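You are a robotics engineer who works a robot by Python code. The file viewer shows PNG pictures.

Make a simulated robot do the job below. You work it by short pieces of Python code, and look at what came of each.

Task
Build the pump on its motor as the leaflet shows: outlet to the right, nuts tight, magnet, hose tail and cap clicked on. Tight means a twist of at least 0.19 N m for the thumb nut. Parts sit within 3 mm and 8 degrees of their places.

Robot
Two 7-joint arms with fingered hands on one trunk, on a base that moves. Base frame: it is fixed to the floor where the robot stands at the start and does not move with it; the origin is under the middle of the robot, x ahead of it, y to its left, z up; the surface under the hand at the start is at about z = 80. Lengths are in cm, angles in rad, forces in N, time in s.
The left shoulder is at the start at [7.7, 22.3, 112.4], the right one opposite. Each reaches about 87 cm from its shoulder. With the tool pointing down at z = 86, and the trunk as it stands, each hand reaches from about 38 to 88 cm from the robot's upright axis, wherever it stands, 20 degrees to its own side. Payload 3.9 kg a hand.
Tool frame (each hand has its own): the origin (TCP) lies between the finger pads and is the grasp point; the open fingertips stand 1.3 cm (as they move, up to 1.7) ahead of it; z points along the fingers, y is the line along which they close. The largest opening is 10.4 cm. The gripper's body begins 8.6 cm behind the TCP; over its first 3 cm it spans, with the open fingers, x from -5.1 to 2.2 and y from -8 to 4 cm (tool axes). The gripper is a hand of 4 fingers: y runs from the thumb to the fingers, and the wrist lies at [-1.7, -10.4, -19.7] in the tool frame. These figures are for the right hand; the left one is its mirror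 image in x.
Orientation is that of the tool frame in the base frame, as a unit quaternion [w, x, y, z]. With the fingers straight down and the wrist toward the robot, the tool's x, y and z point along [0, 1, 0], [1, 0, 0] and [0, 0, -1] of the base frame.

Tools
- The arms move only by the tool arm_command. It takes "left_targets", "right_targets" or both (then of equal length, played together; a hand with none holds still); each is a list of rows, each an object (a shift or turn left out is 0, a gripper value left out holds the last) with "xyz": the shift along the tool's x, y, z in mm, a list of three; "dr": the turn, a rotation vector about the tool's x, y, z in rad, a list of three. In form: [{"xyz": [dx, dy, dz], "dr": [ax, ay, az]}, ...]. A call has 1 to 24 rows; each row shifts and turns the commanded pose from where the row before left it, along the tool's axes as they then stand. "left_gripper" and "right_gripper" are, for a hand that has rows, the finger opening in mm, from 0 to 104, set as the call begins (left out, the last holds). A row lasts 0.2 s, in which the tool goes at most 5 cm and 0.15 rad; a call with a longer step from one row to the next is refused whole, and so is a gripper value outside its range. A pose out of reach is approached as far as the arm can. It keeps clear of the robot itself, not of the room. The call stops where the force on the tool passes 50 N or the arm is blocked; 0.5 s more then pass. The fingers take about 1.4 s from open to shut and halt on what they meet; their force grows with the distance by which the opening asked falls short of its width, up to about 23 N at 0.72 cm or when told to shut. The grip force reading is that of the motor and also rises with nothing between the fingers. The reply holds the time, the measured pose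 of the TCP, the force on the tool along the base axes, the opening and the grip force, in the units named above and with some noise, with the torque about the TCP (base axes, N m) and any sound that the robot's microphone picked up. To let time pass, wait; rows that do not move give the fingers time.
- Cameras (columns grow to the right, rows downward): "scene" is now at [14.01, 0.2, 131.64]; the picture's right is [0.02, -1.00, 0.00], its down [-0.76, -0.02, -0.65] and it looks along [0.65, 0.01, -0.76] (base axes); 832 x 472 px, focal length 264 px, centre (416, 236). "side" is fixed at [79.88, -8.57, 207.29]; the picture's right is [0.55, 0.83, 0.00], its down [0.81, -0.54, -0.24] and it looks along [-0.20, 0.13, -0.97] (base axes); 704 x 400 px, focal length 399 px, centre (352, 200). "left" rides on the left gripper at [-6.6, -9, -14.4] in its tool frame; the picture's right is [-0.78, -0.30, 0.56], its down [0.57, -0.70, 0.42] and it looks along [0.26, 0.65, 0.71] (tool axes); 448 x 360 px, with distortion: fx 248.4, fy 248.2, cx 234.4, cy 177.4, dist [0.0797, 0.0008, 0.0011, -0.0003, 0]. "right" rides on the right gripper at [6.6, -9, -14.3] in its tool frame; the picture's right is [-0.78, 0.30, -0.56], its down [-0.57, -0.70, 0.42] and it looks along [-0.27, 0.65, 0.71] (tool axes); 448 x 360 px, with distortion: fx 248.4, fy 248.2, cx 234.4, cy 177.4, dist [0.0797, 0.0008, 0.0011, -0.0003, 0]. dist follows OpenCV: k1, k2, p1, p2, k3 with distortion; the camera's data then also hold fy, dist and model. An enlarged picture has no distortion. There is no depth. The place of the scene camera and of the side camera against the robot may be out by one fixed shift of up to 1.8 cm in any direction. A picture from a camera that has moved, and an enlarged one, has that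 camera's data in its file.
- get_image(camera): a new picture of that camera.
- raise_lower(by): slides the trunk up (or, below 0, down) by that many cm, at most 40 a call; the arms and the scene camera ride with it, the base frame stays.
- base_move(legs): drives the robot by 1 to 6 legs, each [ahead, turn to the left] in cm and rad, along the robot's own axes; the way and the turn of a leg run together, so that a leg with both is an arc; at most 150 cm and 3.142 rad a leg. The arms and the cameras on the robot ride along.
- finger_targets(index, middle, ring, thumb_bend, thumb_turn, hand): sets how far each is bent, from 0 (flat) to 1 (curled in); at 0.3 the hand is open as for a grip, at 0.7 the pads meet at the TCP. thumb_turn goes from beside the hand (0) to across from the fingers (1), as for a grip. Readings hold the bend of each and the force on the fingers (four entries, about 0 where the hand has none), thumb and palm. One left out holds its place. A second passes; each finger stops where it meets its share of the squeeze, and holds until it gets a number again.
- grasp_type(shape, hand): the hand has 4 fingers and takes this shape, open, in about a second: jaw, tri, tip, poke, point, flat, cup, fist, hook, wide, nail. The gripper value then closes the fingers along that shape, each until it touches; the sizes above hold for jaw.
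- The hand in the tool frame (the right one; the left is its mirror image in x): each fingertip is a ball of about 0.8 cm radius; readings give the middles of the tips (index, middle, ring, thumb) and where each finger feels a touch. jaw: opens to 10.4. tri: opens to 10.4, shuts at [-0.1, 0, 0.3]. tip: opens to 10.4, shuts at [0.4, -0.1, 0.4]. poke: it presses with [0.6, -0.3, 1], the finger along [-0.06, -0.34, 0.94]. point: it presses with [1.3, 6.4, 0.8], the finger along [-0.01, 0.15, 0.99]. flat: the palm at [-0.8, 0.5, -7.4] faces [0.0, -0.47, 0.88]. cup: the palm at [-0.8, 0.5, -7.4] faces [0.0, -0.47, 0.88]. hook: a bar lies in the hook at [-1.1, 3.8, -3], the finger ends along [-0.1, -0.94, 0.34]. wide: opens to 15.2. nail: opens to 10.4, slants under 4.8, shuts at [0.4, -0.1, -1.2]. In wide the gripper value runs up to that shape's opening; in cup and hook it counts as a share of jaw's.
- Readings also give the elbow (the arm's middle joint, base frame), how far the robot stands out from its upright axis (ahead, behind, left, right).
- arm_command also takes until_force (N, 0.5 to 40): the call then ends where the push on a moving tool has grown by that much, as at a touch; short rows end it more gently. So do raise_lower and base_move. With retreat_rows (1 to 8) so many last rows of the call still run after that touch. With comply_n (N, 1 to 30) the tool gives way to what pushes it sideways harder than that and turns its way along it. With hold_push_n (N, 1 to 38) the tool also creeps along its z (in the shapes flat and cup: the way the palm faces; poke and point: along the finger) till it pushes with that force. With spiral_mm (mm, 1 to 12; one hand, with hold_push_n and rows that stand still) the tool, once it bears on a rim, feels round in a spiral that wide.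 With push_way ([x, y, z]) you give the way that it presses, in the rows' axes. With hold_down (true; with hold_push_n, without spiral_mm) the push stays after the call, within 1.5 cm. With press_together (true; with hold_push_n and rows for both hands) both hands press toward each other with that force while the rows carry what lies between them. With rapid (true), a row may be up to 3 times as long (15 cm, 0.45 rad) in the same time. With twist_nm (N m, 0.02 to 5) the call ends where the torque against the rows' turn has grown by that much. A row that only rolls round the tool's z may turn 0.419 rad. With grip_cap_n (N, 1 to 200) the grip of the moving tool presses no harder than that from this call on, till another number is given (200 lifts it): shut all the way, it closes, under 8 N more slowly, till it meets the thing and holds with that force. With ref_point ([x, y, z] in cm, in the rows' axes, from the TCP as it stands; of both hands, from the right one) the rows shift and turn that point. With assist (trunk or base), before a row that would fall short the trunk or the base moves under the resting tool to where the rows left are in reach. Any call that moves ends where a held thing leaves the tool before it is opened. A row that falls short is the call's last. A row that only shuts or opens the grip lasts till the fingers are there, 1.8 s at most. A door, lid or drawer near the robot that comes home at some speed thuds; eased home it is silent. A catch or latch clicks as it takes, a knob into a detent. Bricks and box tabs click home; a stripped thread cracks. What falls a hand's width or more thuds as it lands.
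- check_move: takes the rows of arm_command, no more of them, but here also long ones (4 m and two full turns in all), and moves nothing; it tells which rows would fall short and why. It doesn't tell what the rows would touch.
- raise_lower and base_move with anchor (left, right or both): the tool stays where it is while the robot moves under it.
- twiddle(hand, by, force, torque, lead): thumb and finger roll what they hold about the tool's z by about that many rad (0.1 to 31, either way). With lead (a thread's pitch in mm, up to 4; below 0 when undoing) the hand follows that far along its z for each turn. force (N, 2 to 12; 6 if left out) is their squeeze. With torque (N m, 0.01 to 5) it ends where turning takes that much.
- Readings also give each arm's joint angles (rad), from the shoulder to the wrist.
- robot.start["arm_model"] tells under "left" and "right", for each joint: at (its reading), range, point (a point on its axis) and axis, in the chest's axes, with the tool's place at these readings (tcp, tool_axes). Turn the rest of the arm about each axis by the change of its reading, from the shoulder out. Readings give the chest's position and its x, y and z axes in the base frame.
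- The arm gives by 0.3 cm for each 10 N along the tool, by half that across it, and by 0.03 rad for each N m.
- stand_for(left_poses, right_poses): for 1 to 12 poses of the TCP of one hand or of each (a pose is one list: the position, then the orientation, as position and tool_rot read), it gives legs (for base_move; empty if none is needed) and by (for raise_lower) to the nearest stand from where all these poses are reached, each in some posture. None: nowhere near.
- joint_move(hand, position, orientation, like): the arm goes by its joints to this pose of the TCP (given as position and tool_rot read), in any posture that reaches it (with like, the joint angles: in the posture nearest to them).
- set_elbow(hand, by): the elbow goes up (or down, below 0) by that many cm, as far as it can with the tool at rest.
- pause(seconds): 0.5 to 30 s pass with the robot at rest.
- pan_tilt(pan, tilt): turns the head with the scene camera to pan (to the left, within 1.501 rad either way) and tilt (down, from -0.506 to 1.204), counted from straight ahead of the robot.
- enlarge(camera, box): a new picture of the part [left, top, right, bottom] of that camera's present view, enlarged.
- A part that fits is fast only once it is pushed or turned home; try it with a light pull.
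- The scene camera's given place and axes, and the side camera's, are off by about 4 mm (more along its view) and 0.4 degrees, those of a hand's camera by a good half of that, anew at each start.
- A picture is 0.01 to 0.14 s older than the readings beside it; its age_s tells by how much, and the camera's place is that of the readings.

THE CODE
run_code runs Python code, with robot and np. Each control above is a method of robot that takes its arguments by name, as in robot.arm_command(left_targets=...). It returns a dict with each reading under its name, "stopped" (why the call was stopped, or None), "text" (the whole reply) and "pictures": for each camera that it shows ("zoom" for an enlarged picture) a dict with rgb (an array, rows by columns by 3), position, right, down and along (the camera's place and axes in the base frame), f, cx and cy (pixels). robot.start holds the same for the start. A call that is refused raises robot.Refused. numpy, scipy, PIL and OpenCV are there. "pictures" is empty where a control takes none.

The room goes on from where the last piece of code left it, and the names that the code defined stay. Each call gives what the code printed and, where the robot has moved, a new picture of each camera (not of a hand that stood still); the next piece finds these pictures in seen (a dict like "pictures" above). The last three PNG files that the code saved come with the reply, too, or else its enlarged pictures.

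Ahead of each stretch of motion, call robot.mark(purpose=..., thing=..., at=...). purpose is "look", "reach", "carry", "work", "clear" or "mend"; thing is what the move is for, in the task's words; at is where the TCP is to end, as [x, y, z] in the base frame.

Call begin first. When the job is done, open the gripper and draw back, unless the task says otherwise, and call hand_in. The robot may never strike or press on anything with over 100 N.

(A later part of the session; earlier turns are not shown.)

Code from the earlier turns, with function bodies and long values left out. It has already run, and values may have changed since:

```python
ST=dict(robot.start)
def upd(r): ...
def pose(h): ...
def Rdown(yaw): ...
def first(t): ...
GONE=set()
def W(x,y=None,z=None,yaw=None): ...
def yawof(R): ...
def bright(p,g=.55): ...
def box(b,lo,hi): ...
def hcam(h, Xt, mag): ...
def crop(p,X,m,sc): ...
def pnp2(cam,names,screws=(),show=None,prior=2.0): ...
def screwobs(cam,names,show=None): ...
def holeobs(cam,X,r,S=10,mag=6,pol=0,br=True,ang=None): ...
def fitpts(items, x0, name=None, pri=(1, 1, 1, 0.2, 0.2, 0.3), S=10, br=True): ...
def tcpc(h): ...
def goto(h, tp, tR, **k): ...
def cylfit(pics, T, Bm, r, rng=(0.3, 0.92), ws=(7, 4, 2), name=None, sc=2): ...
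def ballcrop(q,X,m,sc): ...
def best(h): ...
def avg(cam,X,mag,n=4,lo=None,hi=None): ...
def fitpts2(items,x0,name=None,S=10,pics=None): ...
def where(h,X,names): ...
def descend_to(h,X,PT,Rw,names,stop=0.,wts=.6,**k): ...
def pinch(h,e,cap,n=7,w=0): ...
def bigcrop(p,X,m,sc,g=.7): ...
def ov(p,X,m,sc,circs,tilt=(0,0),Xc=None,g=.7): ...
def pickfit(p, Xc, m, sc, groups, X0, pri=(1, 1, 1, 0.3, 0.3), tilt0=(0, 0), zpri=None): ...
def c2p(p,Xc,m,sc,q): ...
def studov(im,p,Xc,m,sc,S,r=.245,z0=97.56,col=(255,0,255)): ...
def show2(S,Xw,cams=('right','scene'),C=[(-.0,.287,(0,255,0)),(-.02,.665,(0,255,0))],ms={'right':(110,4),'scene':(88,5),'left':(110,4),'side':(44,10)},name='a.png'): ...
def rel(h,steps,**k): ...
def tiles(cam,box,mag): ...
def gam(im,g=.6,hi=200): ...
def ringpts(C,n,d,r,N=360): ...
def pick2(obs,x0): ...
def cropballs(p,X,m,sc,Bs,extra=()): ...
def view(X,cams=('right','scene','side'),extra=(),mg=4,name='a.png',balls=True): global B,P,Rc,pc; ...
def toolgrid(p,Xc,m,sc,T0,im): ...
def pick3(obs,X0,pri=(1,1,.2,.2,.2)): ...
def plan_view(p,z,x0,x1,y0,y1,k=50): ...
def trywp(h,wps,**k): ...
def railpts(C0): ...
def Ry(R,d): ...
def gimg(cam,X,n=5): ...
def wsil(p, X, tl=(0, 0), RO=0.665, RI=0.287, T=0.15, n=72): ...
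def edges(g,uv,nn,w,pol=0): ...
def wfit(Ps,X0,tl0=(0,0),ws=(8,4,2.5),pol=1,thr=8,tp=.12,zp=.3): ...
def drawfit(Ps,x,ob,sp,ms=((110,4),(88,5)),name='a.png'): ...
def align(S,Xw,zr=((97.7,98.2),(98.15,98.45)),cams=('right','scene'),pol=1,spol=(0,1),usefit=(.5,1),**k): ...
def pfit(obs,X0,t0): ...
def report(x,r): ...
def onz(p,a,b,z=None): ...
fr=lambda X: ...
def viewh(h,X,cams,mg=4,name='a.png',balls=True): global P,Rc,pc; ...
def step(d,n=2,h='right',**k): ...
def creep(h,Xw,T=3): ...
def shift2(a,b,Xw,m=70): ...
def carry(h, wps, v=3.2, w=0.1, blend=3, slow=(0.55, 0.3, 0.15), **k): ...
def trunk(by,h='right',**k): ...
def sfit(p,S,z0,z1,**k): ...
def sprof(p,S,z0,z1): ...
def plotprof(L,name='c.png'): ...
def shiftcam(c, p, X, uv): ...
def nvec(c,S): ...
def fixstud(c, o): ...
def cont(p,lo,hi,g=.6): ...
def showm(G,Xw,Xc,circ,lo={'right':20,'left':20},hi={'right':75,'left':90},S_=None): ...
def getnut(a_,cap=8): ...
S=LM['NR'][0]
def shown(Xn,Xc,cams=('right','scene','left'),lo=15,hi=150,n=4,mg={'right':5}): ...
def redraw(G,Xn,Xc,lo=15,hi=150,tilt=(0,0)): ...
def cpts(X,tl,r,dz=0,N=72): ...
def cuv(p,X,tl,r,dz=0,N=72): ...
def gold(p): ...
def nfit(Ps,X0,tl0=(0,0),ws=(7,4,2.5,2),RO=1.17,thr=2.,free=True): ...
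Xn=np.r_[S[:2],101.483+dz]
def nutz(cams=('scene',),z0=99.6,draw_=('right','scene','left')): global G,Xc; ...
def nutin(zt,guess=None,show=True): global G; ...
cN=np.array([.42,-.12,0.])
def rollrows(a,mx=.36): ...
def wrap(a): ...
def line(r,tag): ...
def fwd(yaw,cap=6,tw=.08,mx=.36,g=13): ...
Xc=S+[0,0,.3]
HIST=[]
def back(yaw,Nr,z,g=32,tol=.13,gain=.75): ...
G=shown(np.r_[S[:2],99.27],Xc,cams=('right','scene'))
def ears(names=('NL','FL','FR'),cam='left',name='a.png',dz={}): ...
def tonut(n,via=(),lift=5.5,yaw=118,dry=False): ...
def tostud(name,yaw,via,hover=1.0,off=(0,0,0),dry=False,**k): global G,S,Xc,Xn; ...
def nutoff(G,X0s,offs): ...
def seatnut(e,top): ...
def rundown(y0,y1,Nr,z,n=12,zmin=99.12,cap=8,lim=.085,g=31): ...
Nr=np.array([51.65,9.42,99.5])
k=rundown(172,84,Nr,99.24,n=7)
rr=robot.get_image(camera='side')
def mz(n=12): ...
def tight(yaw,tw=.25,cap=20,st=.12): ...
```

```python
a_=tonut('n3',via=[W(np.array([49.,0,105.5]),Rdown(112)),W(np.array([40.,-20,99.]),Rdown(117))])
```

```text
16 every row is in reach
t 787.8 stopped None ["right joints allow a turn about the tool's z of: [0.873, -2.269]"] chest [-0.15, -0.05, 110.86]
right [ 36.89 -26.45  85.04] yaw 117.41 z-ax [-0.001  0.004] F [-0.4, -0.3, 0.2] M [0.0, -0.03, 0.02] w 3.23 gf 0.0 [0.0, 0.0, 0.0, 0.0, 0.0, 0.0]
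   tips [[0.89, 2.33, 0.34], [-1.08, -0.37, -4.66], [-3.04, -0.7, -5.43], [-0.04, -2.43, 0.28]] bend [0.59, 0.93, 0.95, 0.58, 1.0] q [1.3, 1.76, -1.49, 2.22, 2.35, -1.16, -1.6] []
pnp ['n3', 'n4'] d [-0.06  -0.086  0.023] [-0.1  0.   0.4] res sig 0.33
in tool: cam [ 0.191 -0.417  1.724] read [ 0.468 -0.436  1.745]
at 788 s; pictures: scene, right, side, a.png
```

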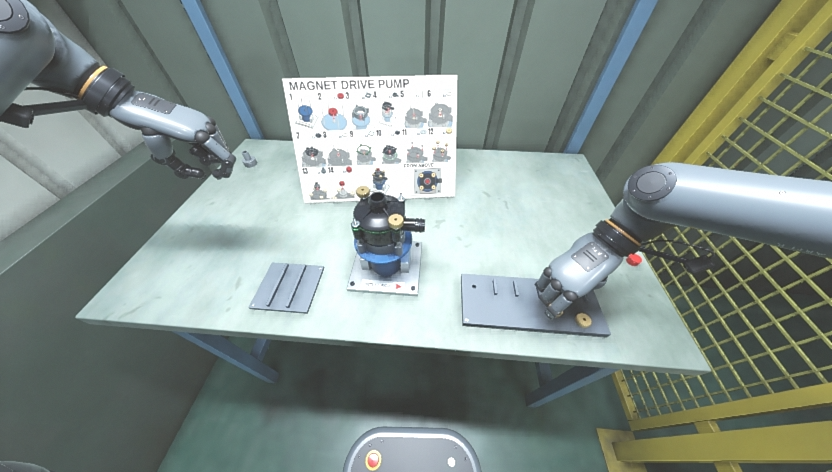

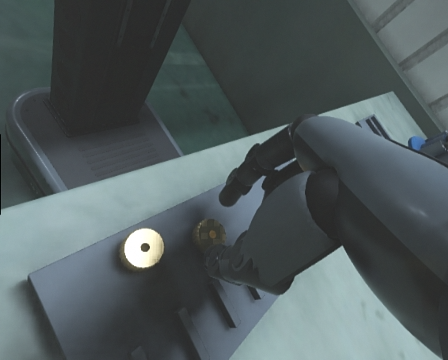

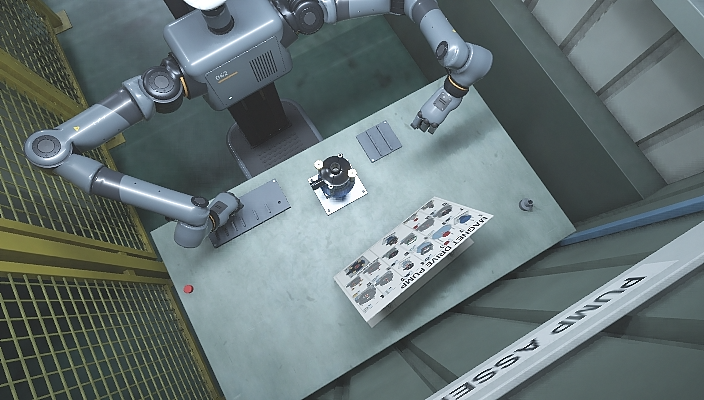

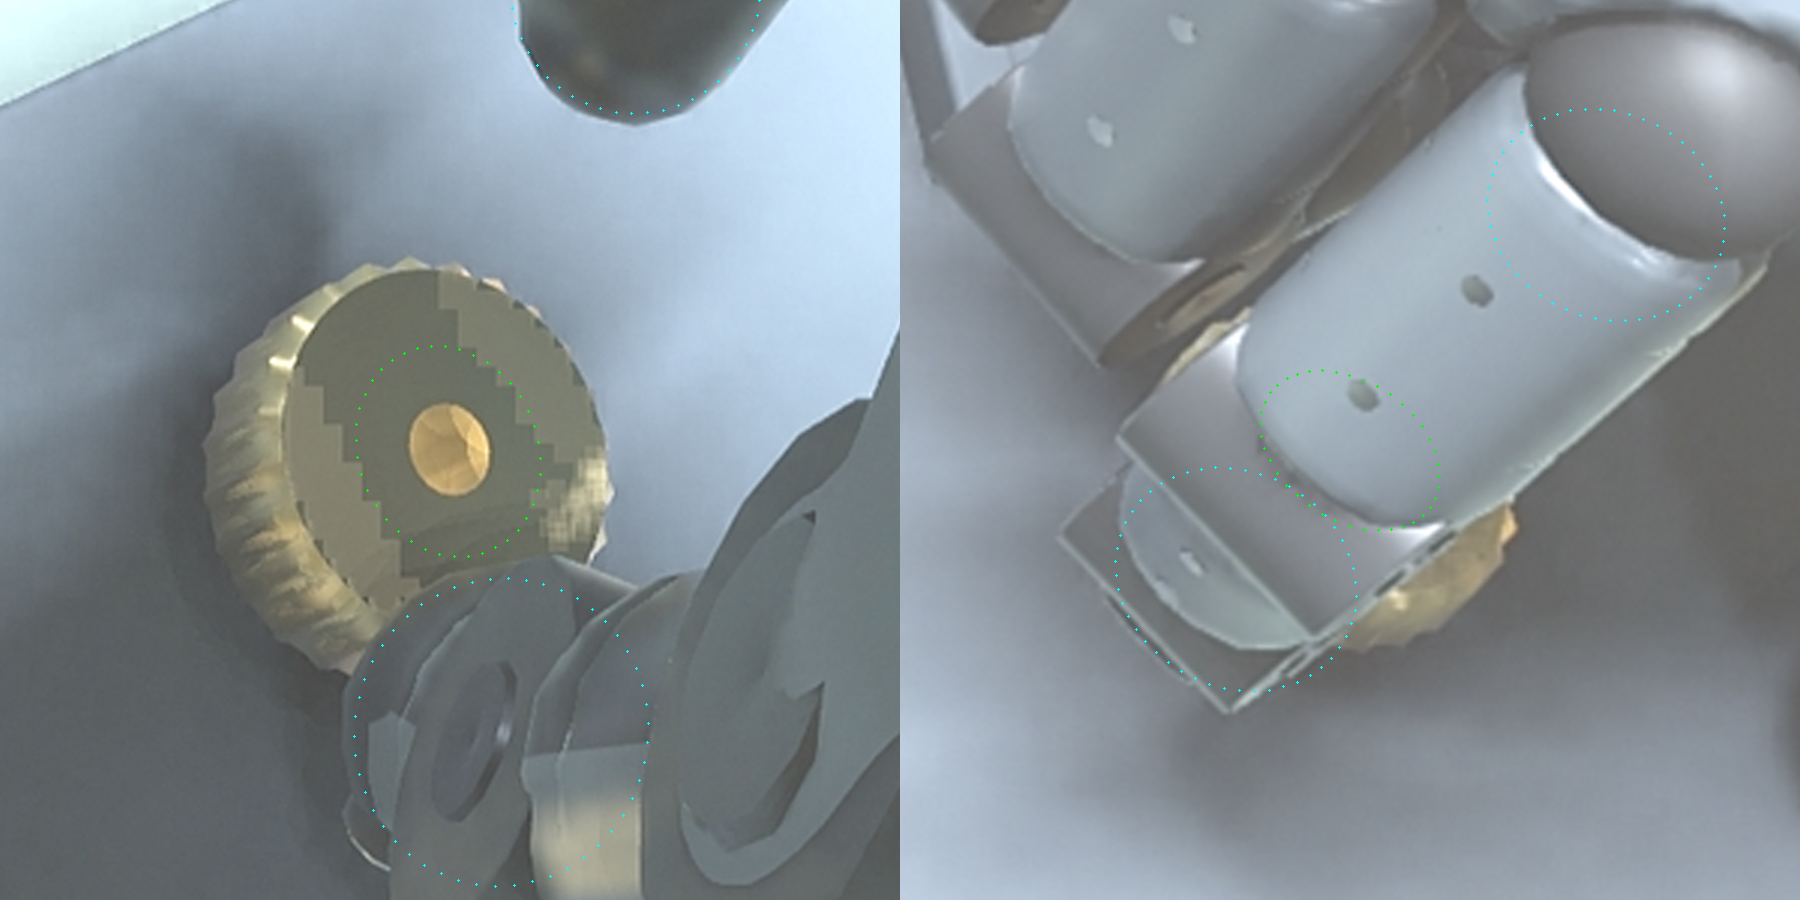

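```python
getnut(a_)
GONE.add('n3')
assert min(ST['right_finger forces'][0],ST['right_finger forces'][4])>3
tostud('FR',80,[W(np.array([43.,-16,105.]),Rdown(98)),W(np.array([50.5,-1,105.5]),Rdown(82))],off=(0.05,-.05,0))
def profs(cams=('right','scene','left')):
    L=[]
    for c in cams:
        n,o,g=sprof(G[c],S,98.0,98.55);L.append((o,g,0));print(c,n)
    plotprof(L,'c.png')
profs()
```

```text
t 789.0 stopped None ["right joints allow a turn about the tool's z of: [0.873, -2.269]"] chest [-0.12, -0.04, 110.86]
right [ 37.16 -26.76  83.16] yaw 117.41 z-ax [-0.001  0.004] F [-0.7, 0.9, 0.6] M [-0.04, 0.02, -0.01] w 3.23 gf 0.0 [0.1, 0.0, 0.0, 0.0, 0.0, 0.1]
   tips [[0.89, 2.33, 0.34], [-1.08, -0.37, -4.66], [-3.04, -0.7, -5.43], [-0.04, -2.43, 0.28]] bend [0.59, 0.93, 0.95, 0.58, 1.0] q [1.26, 1.73, -1.5, 2.2, 2.33, -1.13, -1.62] []
t 790.5 stopped None ["right joints allow a turn about the tool's z of: [0.873, -2.269]"] chest [-0.13, -0.03, 110.86]
right [ 37.14 -26.74  83.17] yaw 117.41 z-ax [-0.001  0.004] F [0.7, -0.3, 0.4] M [0.0, 0.01, 0.0] w 2.01 gf 7.6 [7.0, 0.0, 0.1, 0.0, 6.7, 0.1]
   tips [[0.79, 1.49, 0.4], [-1.1, -0.46, -5.17], [-2.96, -0.59, -6.11], [-0.1, -2.01, 0.31]] bend [0.64, 0.97, 1.0, 0.61, 1.0] q [1.26, 1.73, -1.5, 2.2, 2.33, -1.13, -1.62] [('right_mean force', [-0.01, 0.12, -0.01]), ('right_touch', [[0.71, 1.07, 0.38], None, None, [0.13, -1.43, 0.27]])]
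t 794.4 stopped None ["right joints allow a turn about the tool's z of: [3.316, -2.793]"] chest [-0.02, 0.07, 110.74]
right [ 51.66   2.91 101.34] yaw 80.36 z-ax [ 0.004 -0.002] F [1.0, 0.4, -0.1] M [0.02, -0.02, 0.01] w 2.1 gf 8.2 [7.1, 0.0, 0.0, 0.1, 7.0, 0.0]
   tips [[0.85, 1.67, 0.37], [-1.15, -0.26, -5.72], [-3.07, -0.46, -6.47], [-0.02, -1.91, 0.26]] bend [0.64, 1.0, 1.0, 0.61, 1.0] q [1.79, 1.05, -1.44, 1.93, 2.06, -0.86, -0.23] [('right_touch', [[0.58, 1.1, 0.38], None, None, [0.3, -1.41, 0.32]])]
[ 50.996   2.795 101.541] [-0.076  0.405  2.596]
right [-0.695  0.719  0.   ]
scene [-0.088  0.996  0.   ]
left [0.977 0.215 0.   ]
at 794 s; pictures: scene, right, side, a.png, b.png, c.png
```

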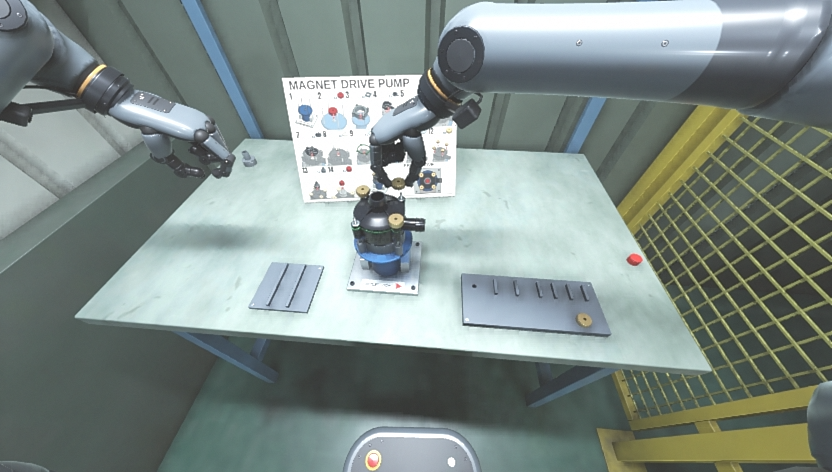

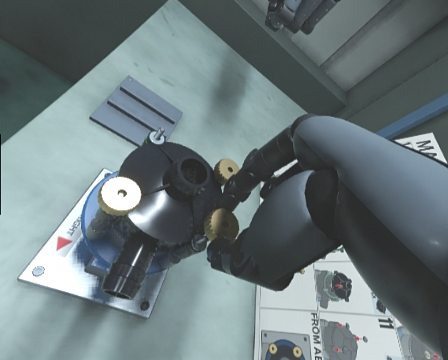

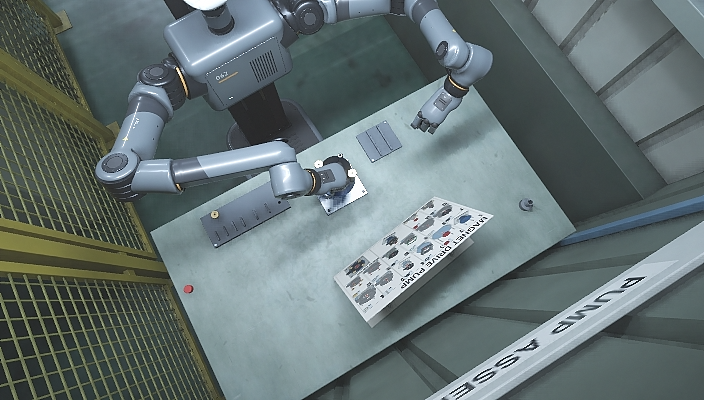

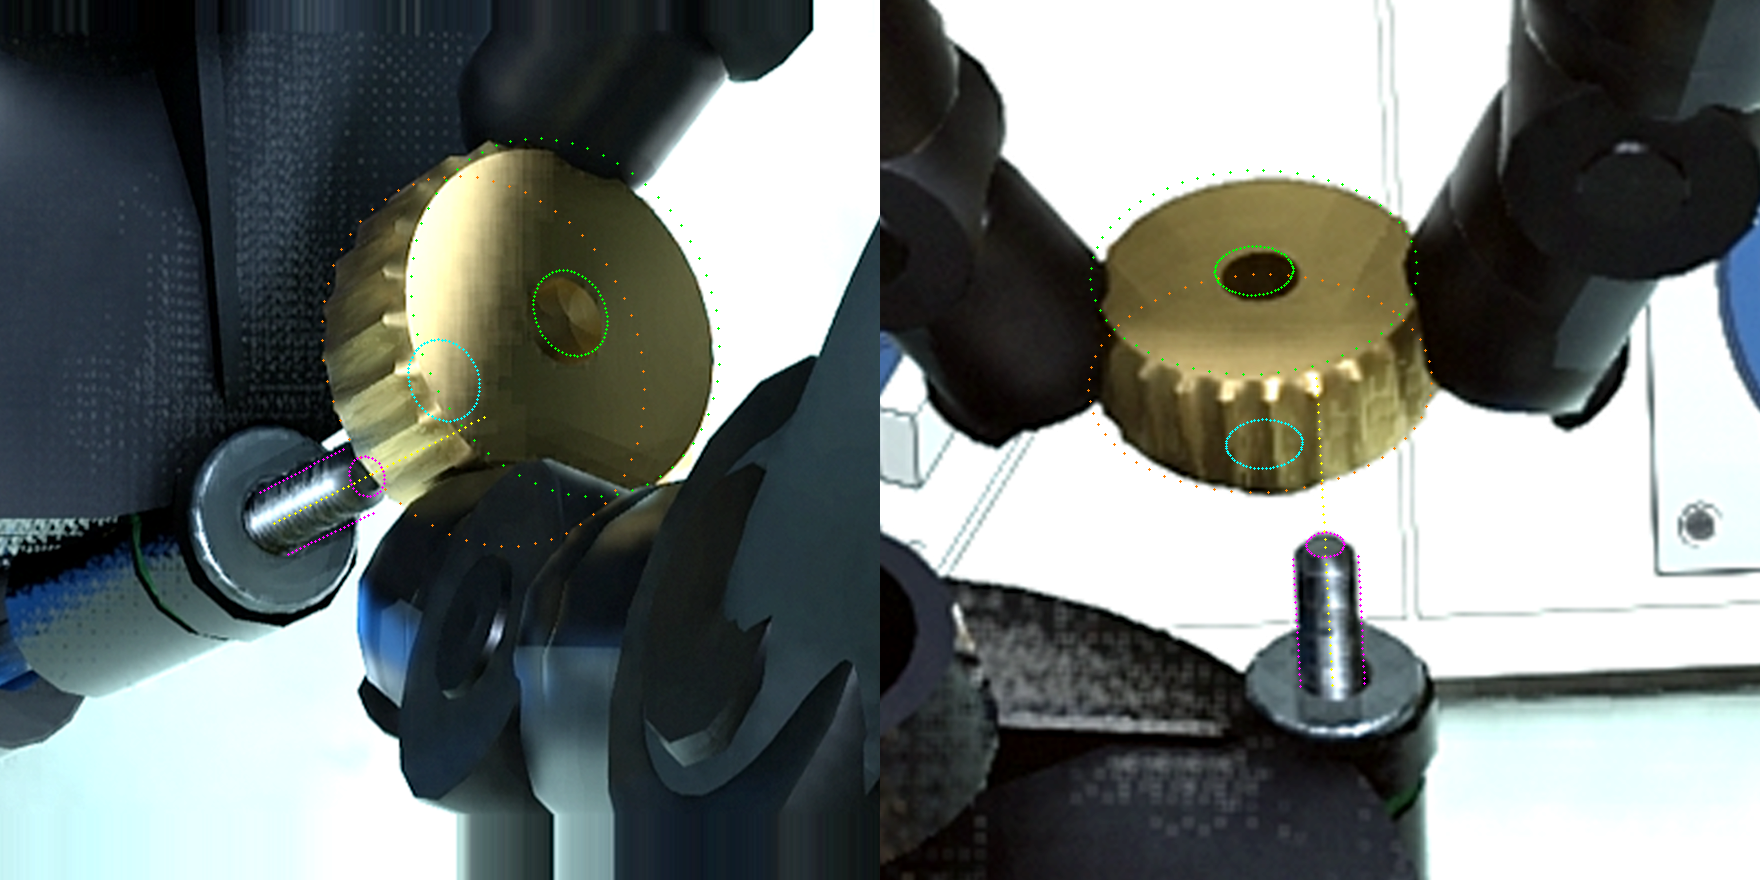

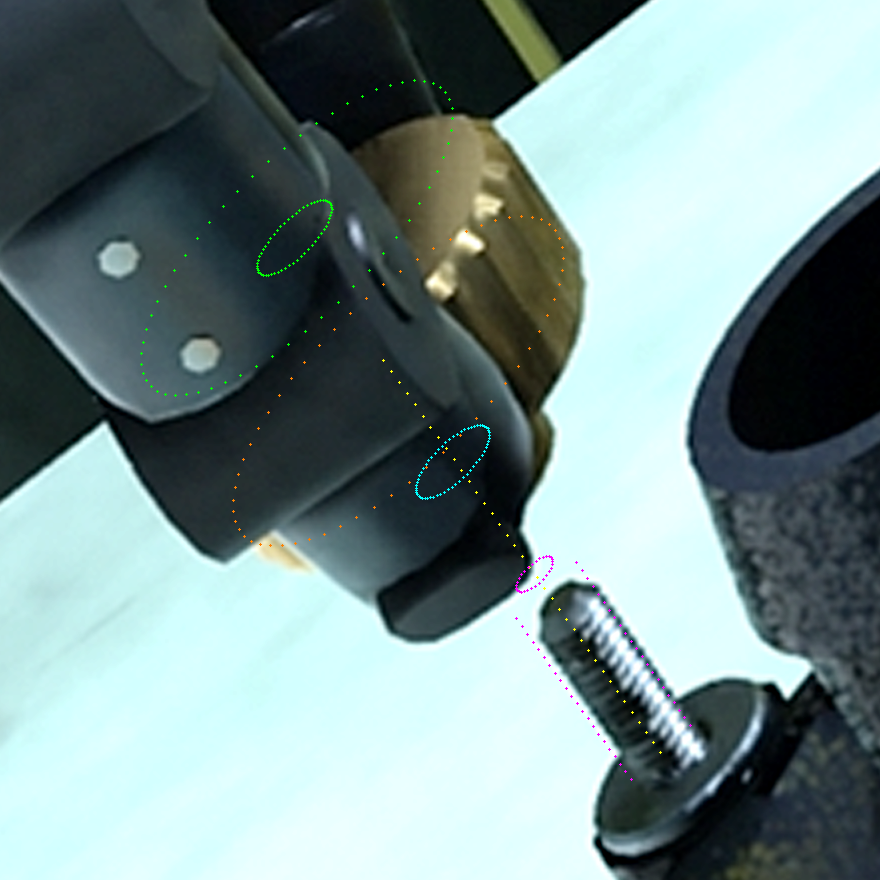

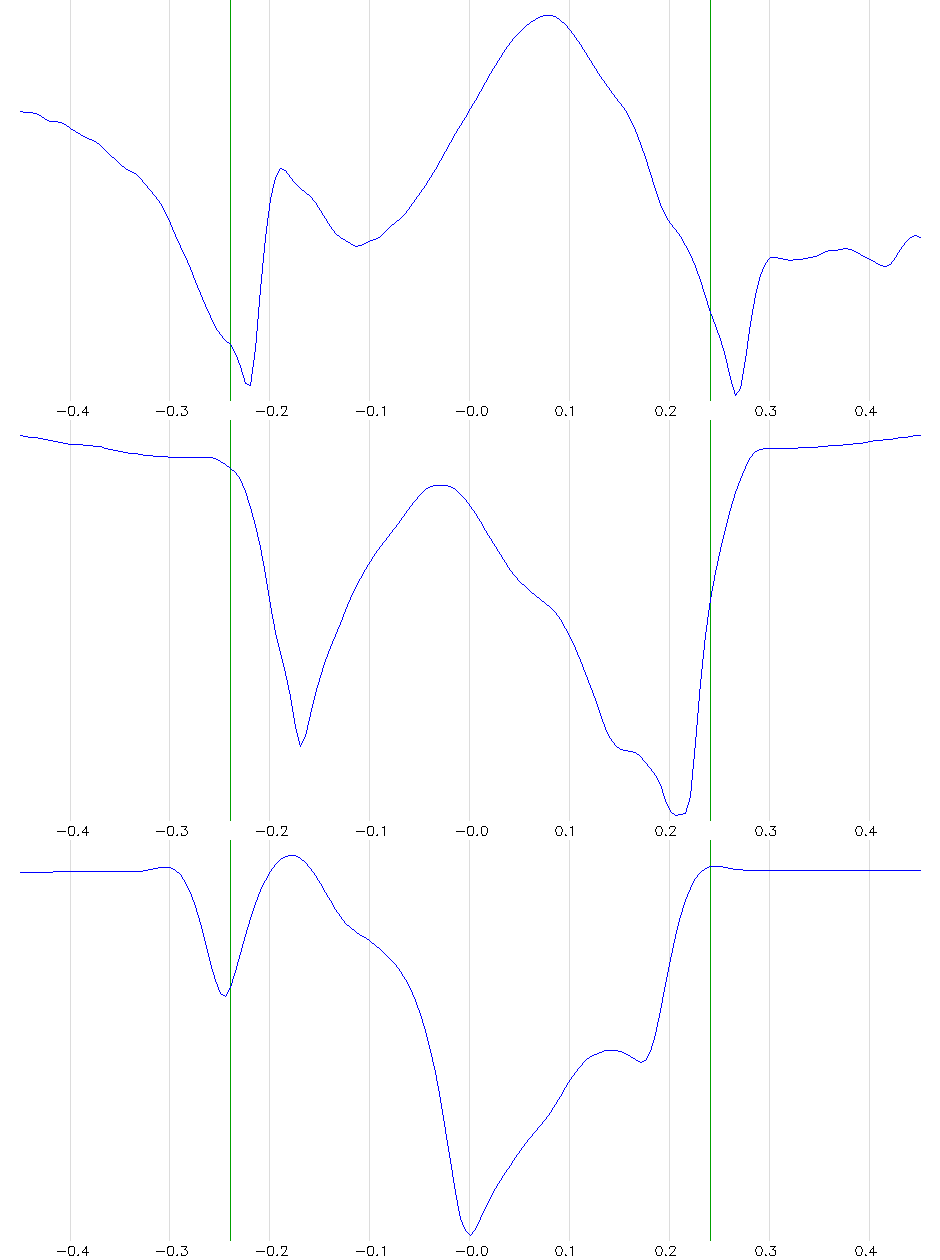

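```python
e,xs=nutoff(G,Xn,{'right':.035,'scene':.02})
x=xs['scene'];o,d=G['scene']['position'],x[:3]-G['scene']['position'];Y=o+d*(S[0]+e[0]-o[0])/d[0];print('top',Y)
redraw(G,Y,Xc,tilt=x[3:5])
```

```text
nut top [ 50.84    2.604 101.761] tilt [-1.5 -0.3] r 1.143 n [[69, 20]] med 0.07
nut top [ 50.991   2.762 101.501] tilt [-1.7 -0. ] r 1.169 n [[69, 36]] med 0.36
nut bottom - stud [-0.031  0.311] per view [0.245 0.313] tilt [-1.6 -0.2]
top [ 51.041   2.767 101.462]
at 794 s; pictures: a.png, b.png
```

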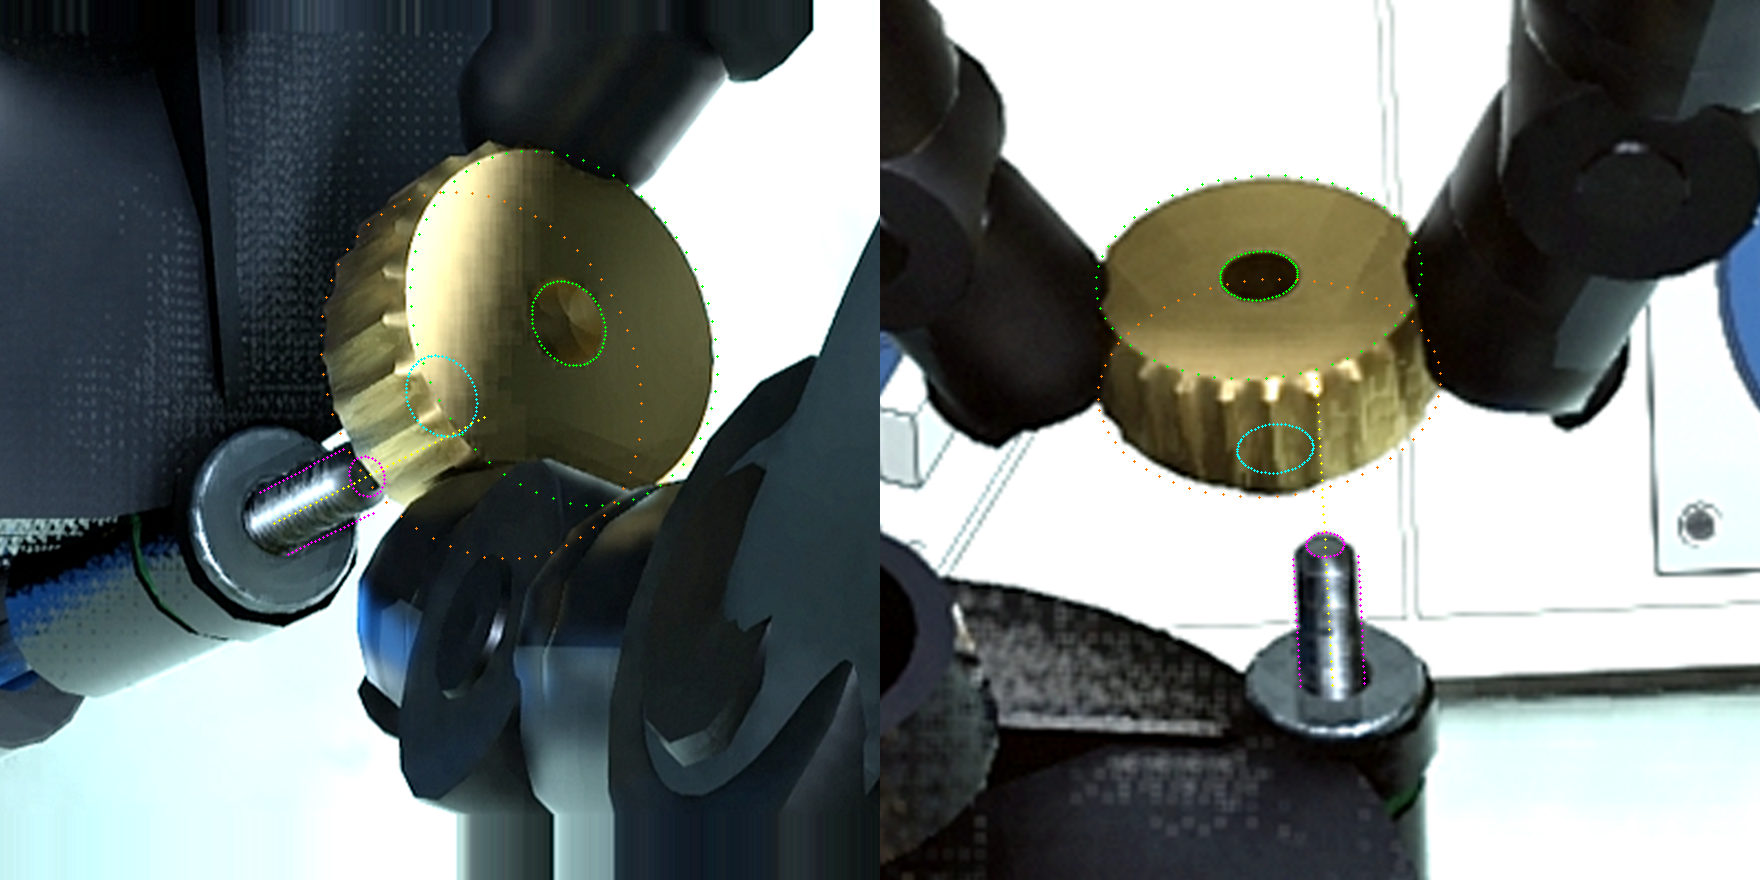

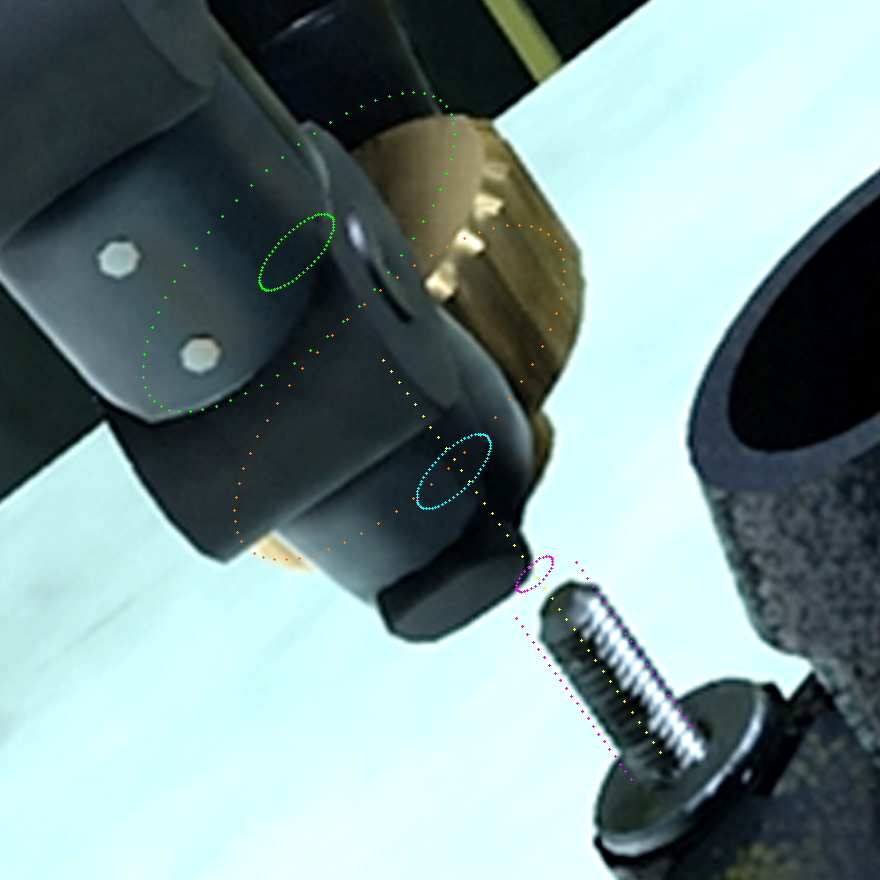

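```python
zt=seatnut(e+[0,.02],101.46)
zt=nutz(z0=max(zt,99.6),draw_=('scene','right'))
p,R=pose('right');T=ST.get('right_touch');print('axis',p+R@cN,'touch mid',(np.array(T[0])+T[3])/2)
print(first(robot.check_move(right_targets=[{'xyz':[0,0,0],'dr':[0,0,float(np.radians(86))]}])['text']))
```

```text
t 797.4 stopped stopped in row 13 (right hand): the force on the tool changed by as much as was asked; the commanded pose now lies on the row's line, as far along as the tool got ["right joints allow a turn about the tool's z of: [3.316, -2.793]", "stopped in row 13 (right hand): the force on the tool changed by as much as was asked; the commanded pose now lies on the row's line, as far along as the tool got"] chest [-0.04, 0.08, 110.74]
right [51.61  2.55 99.59] yaw 80.36 z-ax [ 0.006 -0.003] F [0.1, 1.3, 0.1] M [0.0, 0.01, 0.01] w 2.01 gf 5.5 [5.3, 0.1, 0.1, 0.1, 4.7, 0.1]
   tips [[0.85, 1.67, 0.37], [-1.07, -0.33, -5.68], [-2.99, -0.53, -6.29], [-0.04, -2.0, 0.35]] bend [0.64, 1.0, 1.0, 0.61, 1.0] q [1.76, 1.05, -1.45, 1.95, 2.03, -0.83, -0.23] [('right_touch', [[0.65, 1.11, 0.42], None, None, [0.15, -1.4, 0.31]])]
moved [-0.05 -0.36 -1.75] top ~ 99.71
nut top [51.019  2.402 99.645] tilt [-0.3  0.1] r 1.170 n [[73, 36]] med 0.21
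scene top z on the stud axis 99.603 side [-0.001  0.016]
axis [51.176  2.502 99.588] touch mid [ 0.4   -0.145  0.365]
every row is in reach
at 797 s; pictures: scene, right, side, a.png
```

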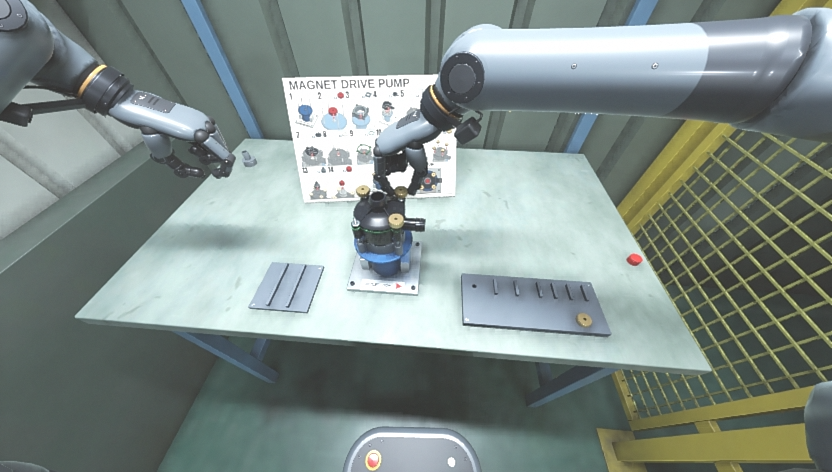

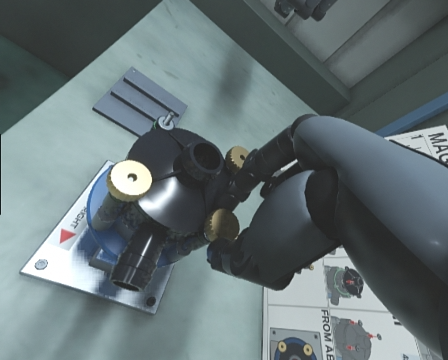

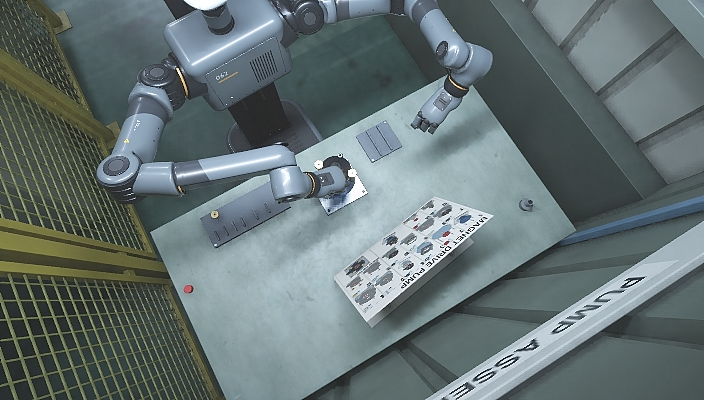

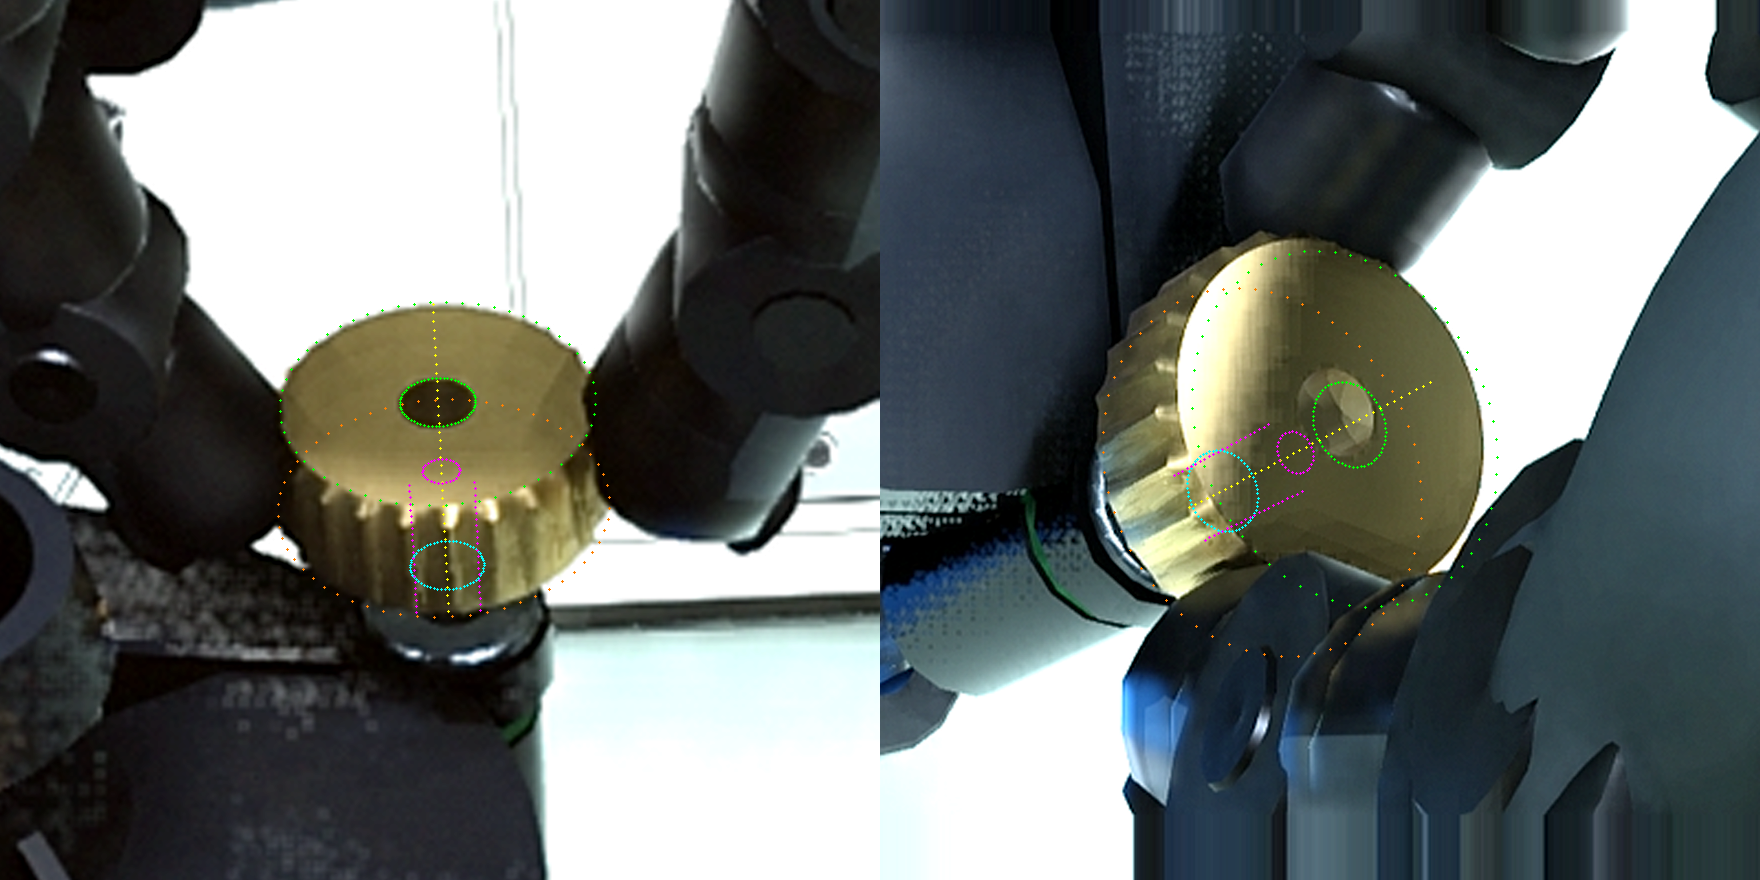

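```python
Nr=np.array([51.19,2.52,99.5]);p,R=pose('right');HIST[:]=[p+R@cN]
robot.mark(purpose='work',thing='thumb nut',at=[float(Nr[0]),float(Nr[1]),99.15])
r=fwd(-7,cap=8,mx=.3,tw=.1,g=10)
k=rundown(83,-7,Nr,99.46,n=17);print(k)
G=shown(np.r_[S[:2],99.6-.017*(k+1)],S+[0,0,.3],cams=('right','left'))
```

```text
fwd  t799.5 yaw -7.4 axis [51.06  2.42 99.42] F [2.1, 2.6, 1.1] Mz 0.01 w 2.15 [8.3, 0.0, 0.0, 5.1] [[0.54, 1.1, 0.36], None, None, [0.26, -1.36, 0.19]]  []
back t802.2 yaw 83.0 axis [51.13  2.47 99.4 ] F [0.0, 0.4, -0.6] Mz 0.01 w 3.08 [0.0, 0.0, 0.1, 0.0] None  []
fwd  t804.7 yaw -7.0 axis [51.05  2.57 99.5 ] F [1.6, 3.3, 0.7] Mz 0.01 w 1.91 [9.0, 0.0, 0.0, 7.9] [[0.67, 1.15, 0.35], None, None, [0.09, -1.25, 0.25]]  []
back t807.5 yaw 83.0 axis [51.1   2.48 99.55] F [-0.1, -0.3, -0.2] Mz -0.03 w 2.99 [0.0, 0.0, 0.0, 0.1] None  []
fwd  t809.9 yaw -6.8 axis [51.18  2.46 99.45] F [0.4, 1.9, -0.9] Mz 0.04 w 1.99 [7.0, 0.0, 0.1, 6.2] [[0.69, 1.13, 0.42], None, None, [0.03, -1.23, 0.19]]  []
back t813.3 yaw 82.9 axis [51.    2.37 99.36] F [-0.3, 0.3, 0.7] Mz 0.02 w 2.95 [0.1, 0.0, 0.1, 0.0] None  []
fwd  t815.9 yaw -7.0 axis [51.06  2.63 99.48] F [-0.2, 2.9, 0.0] Mz -0.02 w 2.06 [6.1, 0.1, 0.0, 5.3] [[0.58, 1.04, 0.42], None, None, [0.28, -1.3, 0.29]]  []
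back t818.6 yaw 83.1 axis [51.04  2.47 99.52] F [-0.1, 0.7, -0.2] Mz 0.02 w 3.13 [0.0, 0.0, 0.0, 0.0] None  []
fwd  t820.9 yaw -7.3 axis [51.11  2.39 99.5 ] F [0.1, 3.0, -0.3] Mz 0.01 w 2.18 [6.7, 0.0, 0.0, 6.3] [[0.72, 1.16, 0.36], None, None, [0.06, -1.21, 0.15]]  []
back t823.8 yaw 83.2 axis [51.13  2.32 99.37] F [0.7, -0.1, -0.2] Mz 0.0 w 3.1 [0.0, 0.0, 0.1, 0.0] None  []
fwd  t826.3 yaw -7.0 axis [51.16  2.41 99.27] F [-1.4, -0.5, -0.5] Mz 0.02 w 1.82 [6.2, 0.0, 0.1, 8.0] [[0.79, 1.03, 0.38], None, None, [0.05, -1.36, 0.3]]  []
back t829.0 yaw 83.0 axis [51.11  2.39 99.44] F [-0.4, -0.6, 1.5] Mz -0.01 w 3.09 [0.0, 0.1, 0.0, 0.0] None  []
fwd  t831.6 yaw -7.0 axis [51.36  2.28 99.37] F [-1.8, -0.7, -0.4] Mz 0.02 w 1.95 [6.2, 0.0, 0.0, 7.7] [[0.67, 1.0, 0.42], None, None, [-0.07, -1.29, 0.28]]  []
back t834.5 yaw 82.9 axis [51.15  2.52 99.3 ] F [0.6, 0.1, 0.3] Mz 0.0 w 3.35 [0.0, 0.0, 0.0, 0.1] None  []
fwd  t836.8 yaw -7.1 axis [51.21  2.47 99.29] F [-1.4, -2.6, 0.2] Mz 0.02 w 2.0 [6.0, 0.1, 0.0, 7.2] [[0.69, 1.09, 0.36], None, None, [-0.18, -1.18, 0.21]]  []
back t839.5 yaw 83.3 axis [51.21  2.61 99.34] F [0.2, 0.3, 0.5] Mz 0.0 w 3.19 [0.1, 0.0, 0.1, 0.0] None  []
fwd  t841.9 yaw -7.1 axis [51.19  2.49 99.31] F [-1.4, -0.8, 0.5] Mz 0.07 w 2.29 [5.3, 0.0, 0.1, 6.4] [[0.74, 1.02, 0.27], None, None, [-0.06, -1.12, 0.21]]  []
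back t844.5 yaw 82.8 axis [51.03  2.45 99.26] F [-0.8, 0.1, -0.7] Mz 0.0 w 3.11 [0.0, 0.1, 0.0, 0.0] None  []
fwd  t846.7 yaw -6.8 axis [51.29  2.54 99.34] F [-1.5, -1.0, 0.4] Mz 0.04 w 2.21 [5.5, 0.0, 0.0, 7.1] [[0.73, 0.95, 0.42], None, None, [-0.01, -1.34, 0.16]]  []
back t849.5 yaw 83.2 axis [51.14  2.53 99.3 ] F [-0.4, -0.1, -0.3] Mz 0.04 w 3.3 [0.0, 0.0, 0.1, 0.0] None  []
fwd  t851.8 yaw -7.5 axis [51.18  2.44 99.28] F [-1.0, -0.5, 0.6] Mz 0.04 w 2.18 [5.4, 0.0, 0.0, 6.8] [[0.72, 1.08, 0.36], None, None, [-0.06, -1.19, 0.23]]  []
back t854.5 yaw 83.3 axis [51.37  2.62 99.27] F [0.2, -0.4, -0.9] Mz 0.02 w 3.3 [0.1, 0.1, 0.0, 0.0] None  []
fwd  t856.8 yaw -7.1 axis [51.09  2.5  99.23] F [-1.9, -1.7, 0.1] Mz 0.06 w 1.92 [5.7, 0.1, 0.0, 6.9] [[0.67, 0.88, 0.5], None, None, [-0.05, -1.25, 0.22]]  []
back t859.6 yaw 82.8 axis [51.18  2.45 99.44] F [-1.1, -1.0, 0.6] Mz 0.03 w 3.19 [0.0, 0.0, 0.1, 0.0] None  []
fwd  t862.2 yaw -6.8 axis [51.11  2.44 99.46] F [-1.1, -2.0, 0.4] Mz 0.03 w 2.06 [3.7, 0.0, 0.1, 5.3] [[0.7, 1.0, 0.44], None, None, [0.15, -1.19, 0.31]]  []
back t864.9 yaw 82.9 axis [51.24  2.58 99.45] F [0.5, 0.7, -0.9] Mz 0.01 w 3.29 [0.0, 0.0, 0.1, 0.0] None  []
fwd  t867.2 yaw -6.7 axis [51.13  2.49 99.29] F [-3.1, -3.5, 0.9] Mz 0.04 w 2.21 [4.2, 0.0, 0.1, 7.5] [[0.75, 1.02, 0.27], None, None, [-0.08, -1.24, 0.33]]  []
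back t870.3 yaw 82.9 axis [51.1   2.51 99.21] F [0.7, 0.5, -0.1] Mz -0.03 w 3.21 [0.0, 0.0, 0.0, 0.0] None  []
fwd  t872.8 yaw -7.1 axis [51.25  2.43 99.14] F [-0.9, -2.0, -0.2] Mz 0.0 w 2.2 [5.0, 0.0, 0.0, 6.5] [[0.66, 0.92, 0.25], None, None, [0.04, -1.4, 0.17]]  []
back t875.3 yaw 83.2 axis [51.22  2.48 99.07] F [-0.3, -0.5, 0.0] Mz 0.0 w 3.05 [0.0, 0.1, 0.0, 0.0] None  []
fwd  t877.9 yaw -7.1 axis [51.16  2.44 99.16] F [-1.2, -2.2, -0.1] Mz 0.04 w 1.97 [6.4, 0.1, 0.0, 7.9] [[0.7, 0.93, 0.47], None, None, [-0.13, -1.22, 0.26]]  []
back t880.6 yaw 82.9 axis [51.24  2.61 99.14] F [-0.5, 0.3, -0.3] Mz 0.02 w 3.2 [0.0, 0.0, 0.0, 0.0] None  []
fwd  t882.9 yaw -6.9 axis [51.29  2.41 99.26] F [-3.3, -3.3, -0.4] Mz 0.03 w 1.95 [4.8, 0.0, 0.0, 7.7] [[0.7, 0.95, 0.37], None, None, [-0.1, -1.25, 0.33]]  []
back t886.0 yaw 82.9 axis [51.16  2.62 99.34] F [0.1, 0.4, 1.0] Mz 0.01 w 3.35 [0.0, 0.0, 0.1, 0.0] None  []
fwd  t888.4 yaw -7.0 axis [51.19  2.42 99.24] F [-1.7, -2.9, 0.1] Mz 0.04 w 2.05 [5.0, 0.0, 0.0, 8.0] [[0.82, 1.02, 0.29], None, None, [0.0, -1.32, 0.29]]  []
17
at 888 s; pictures: scene, right, side, a.png
```

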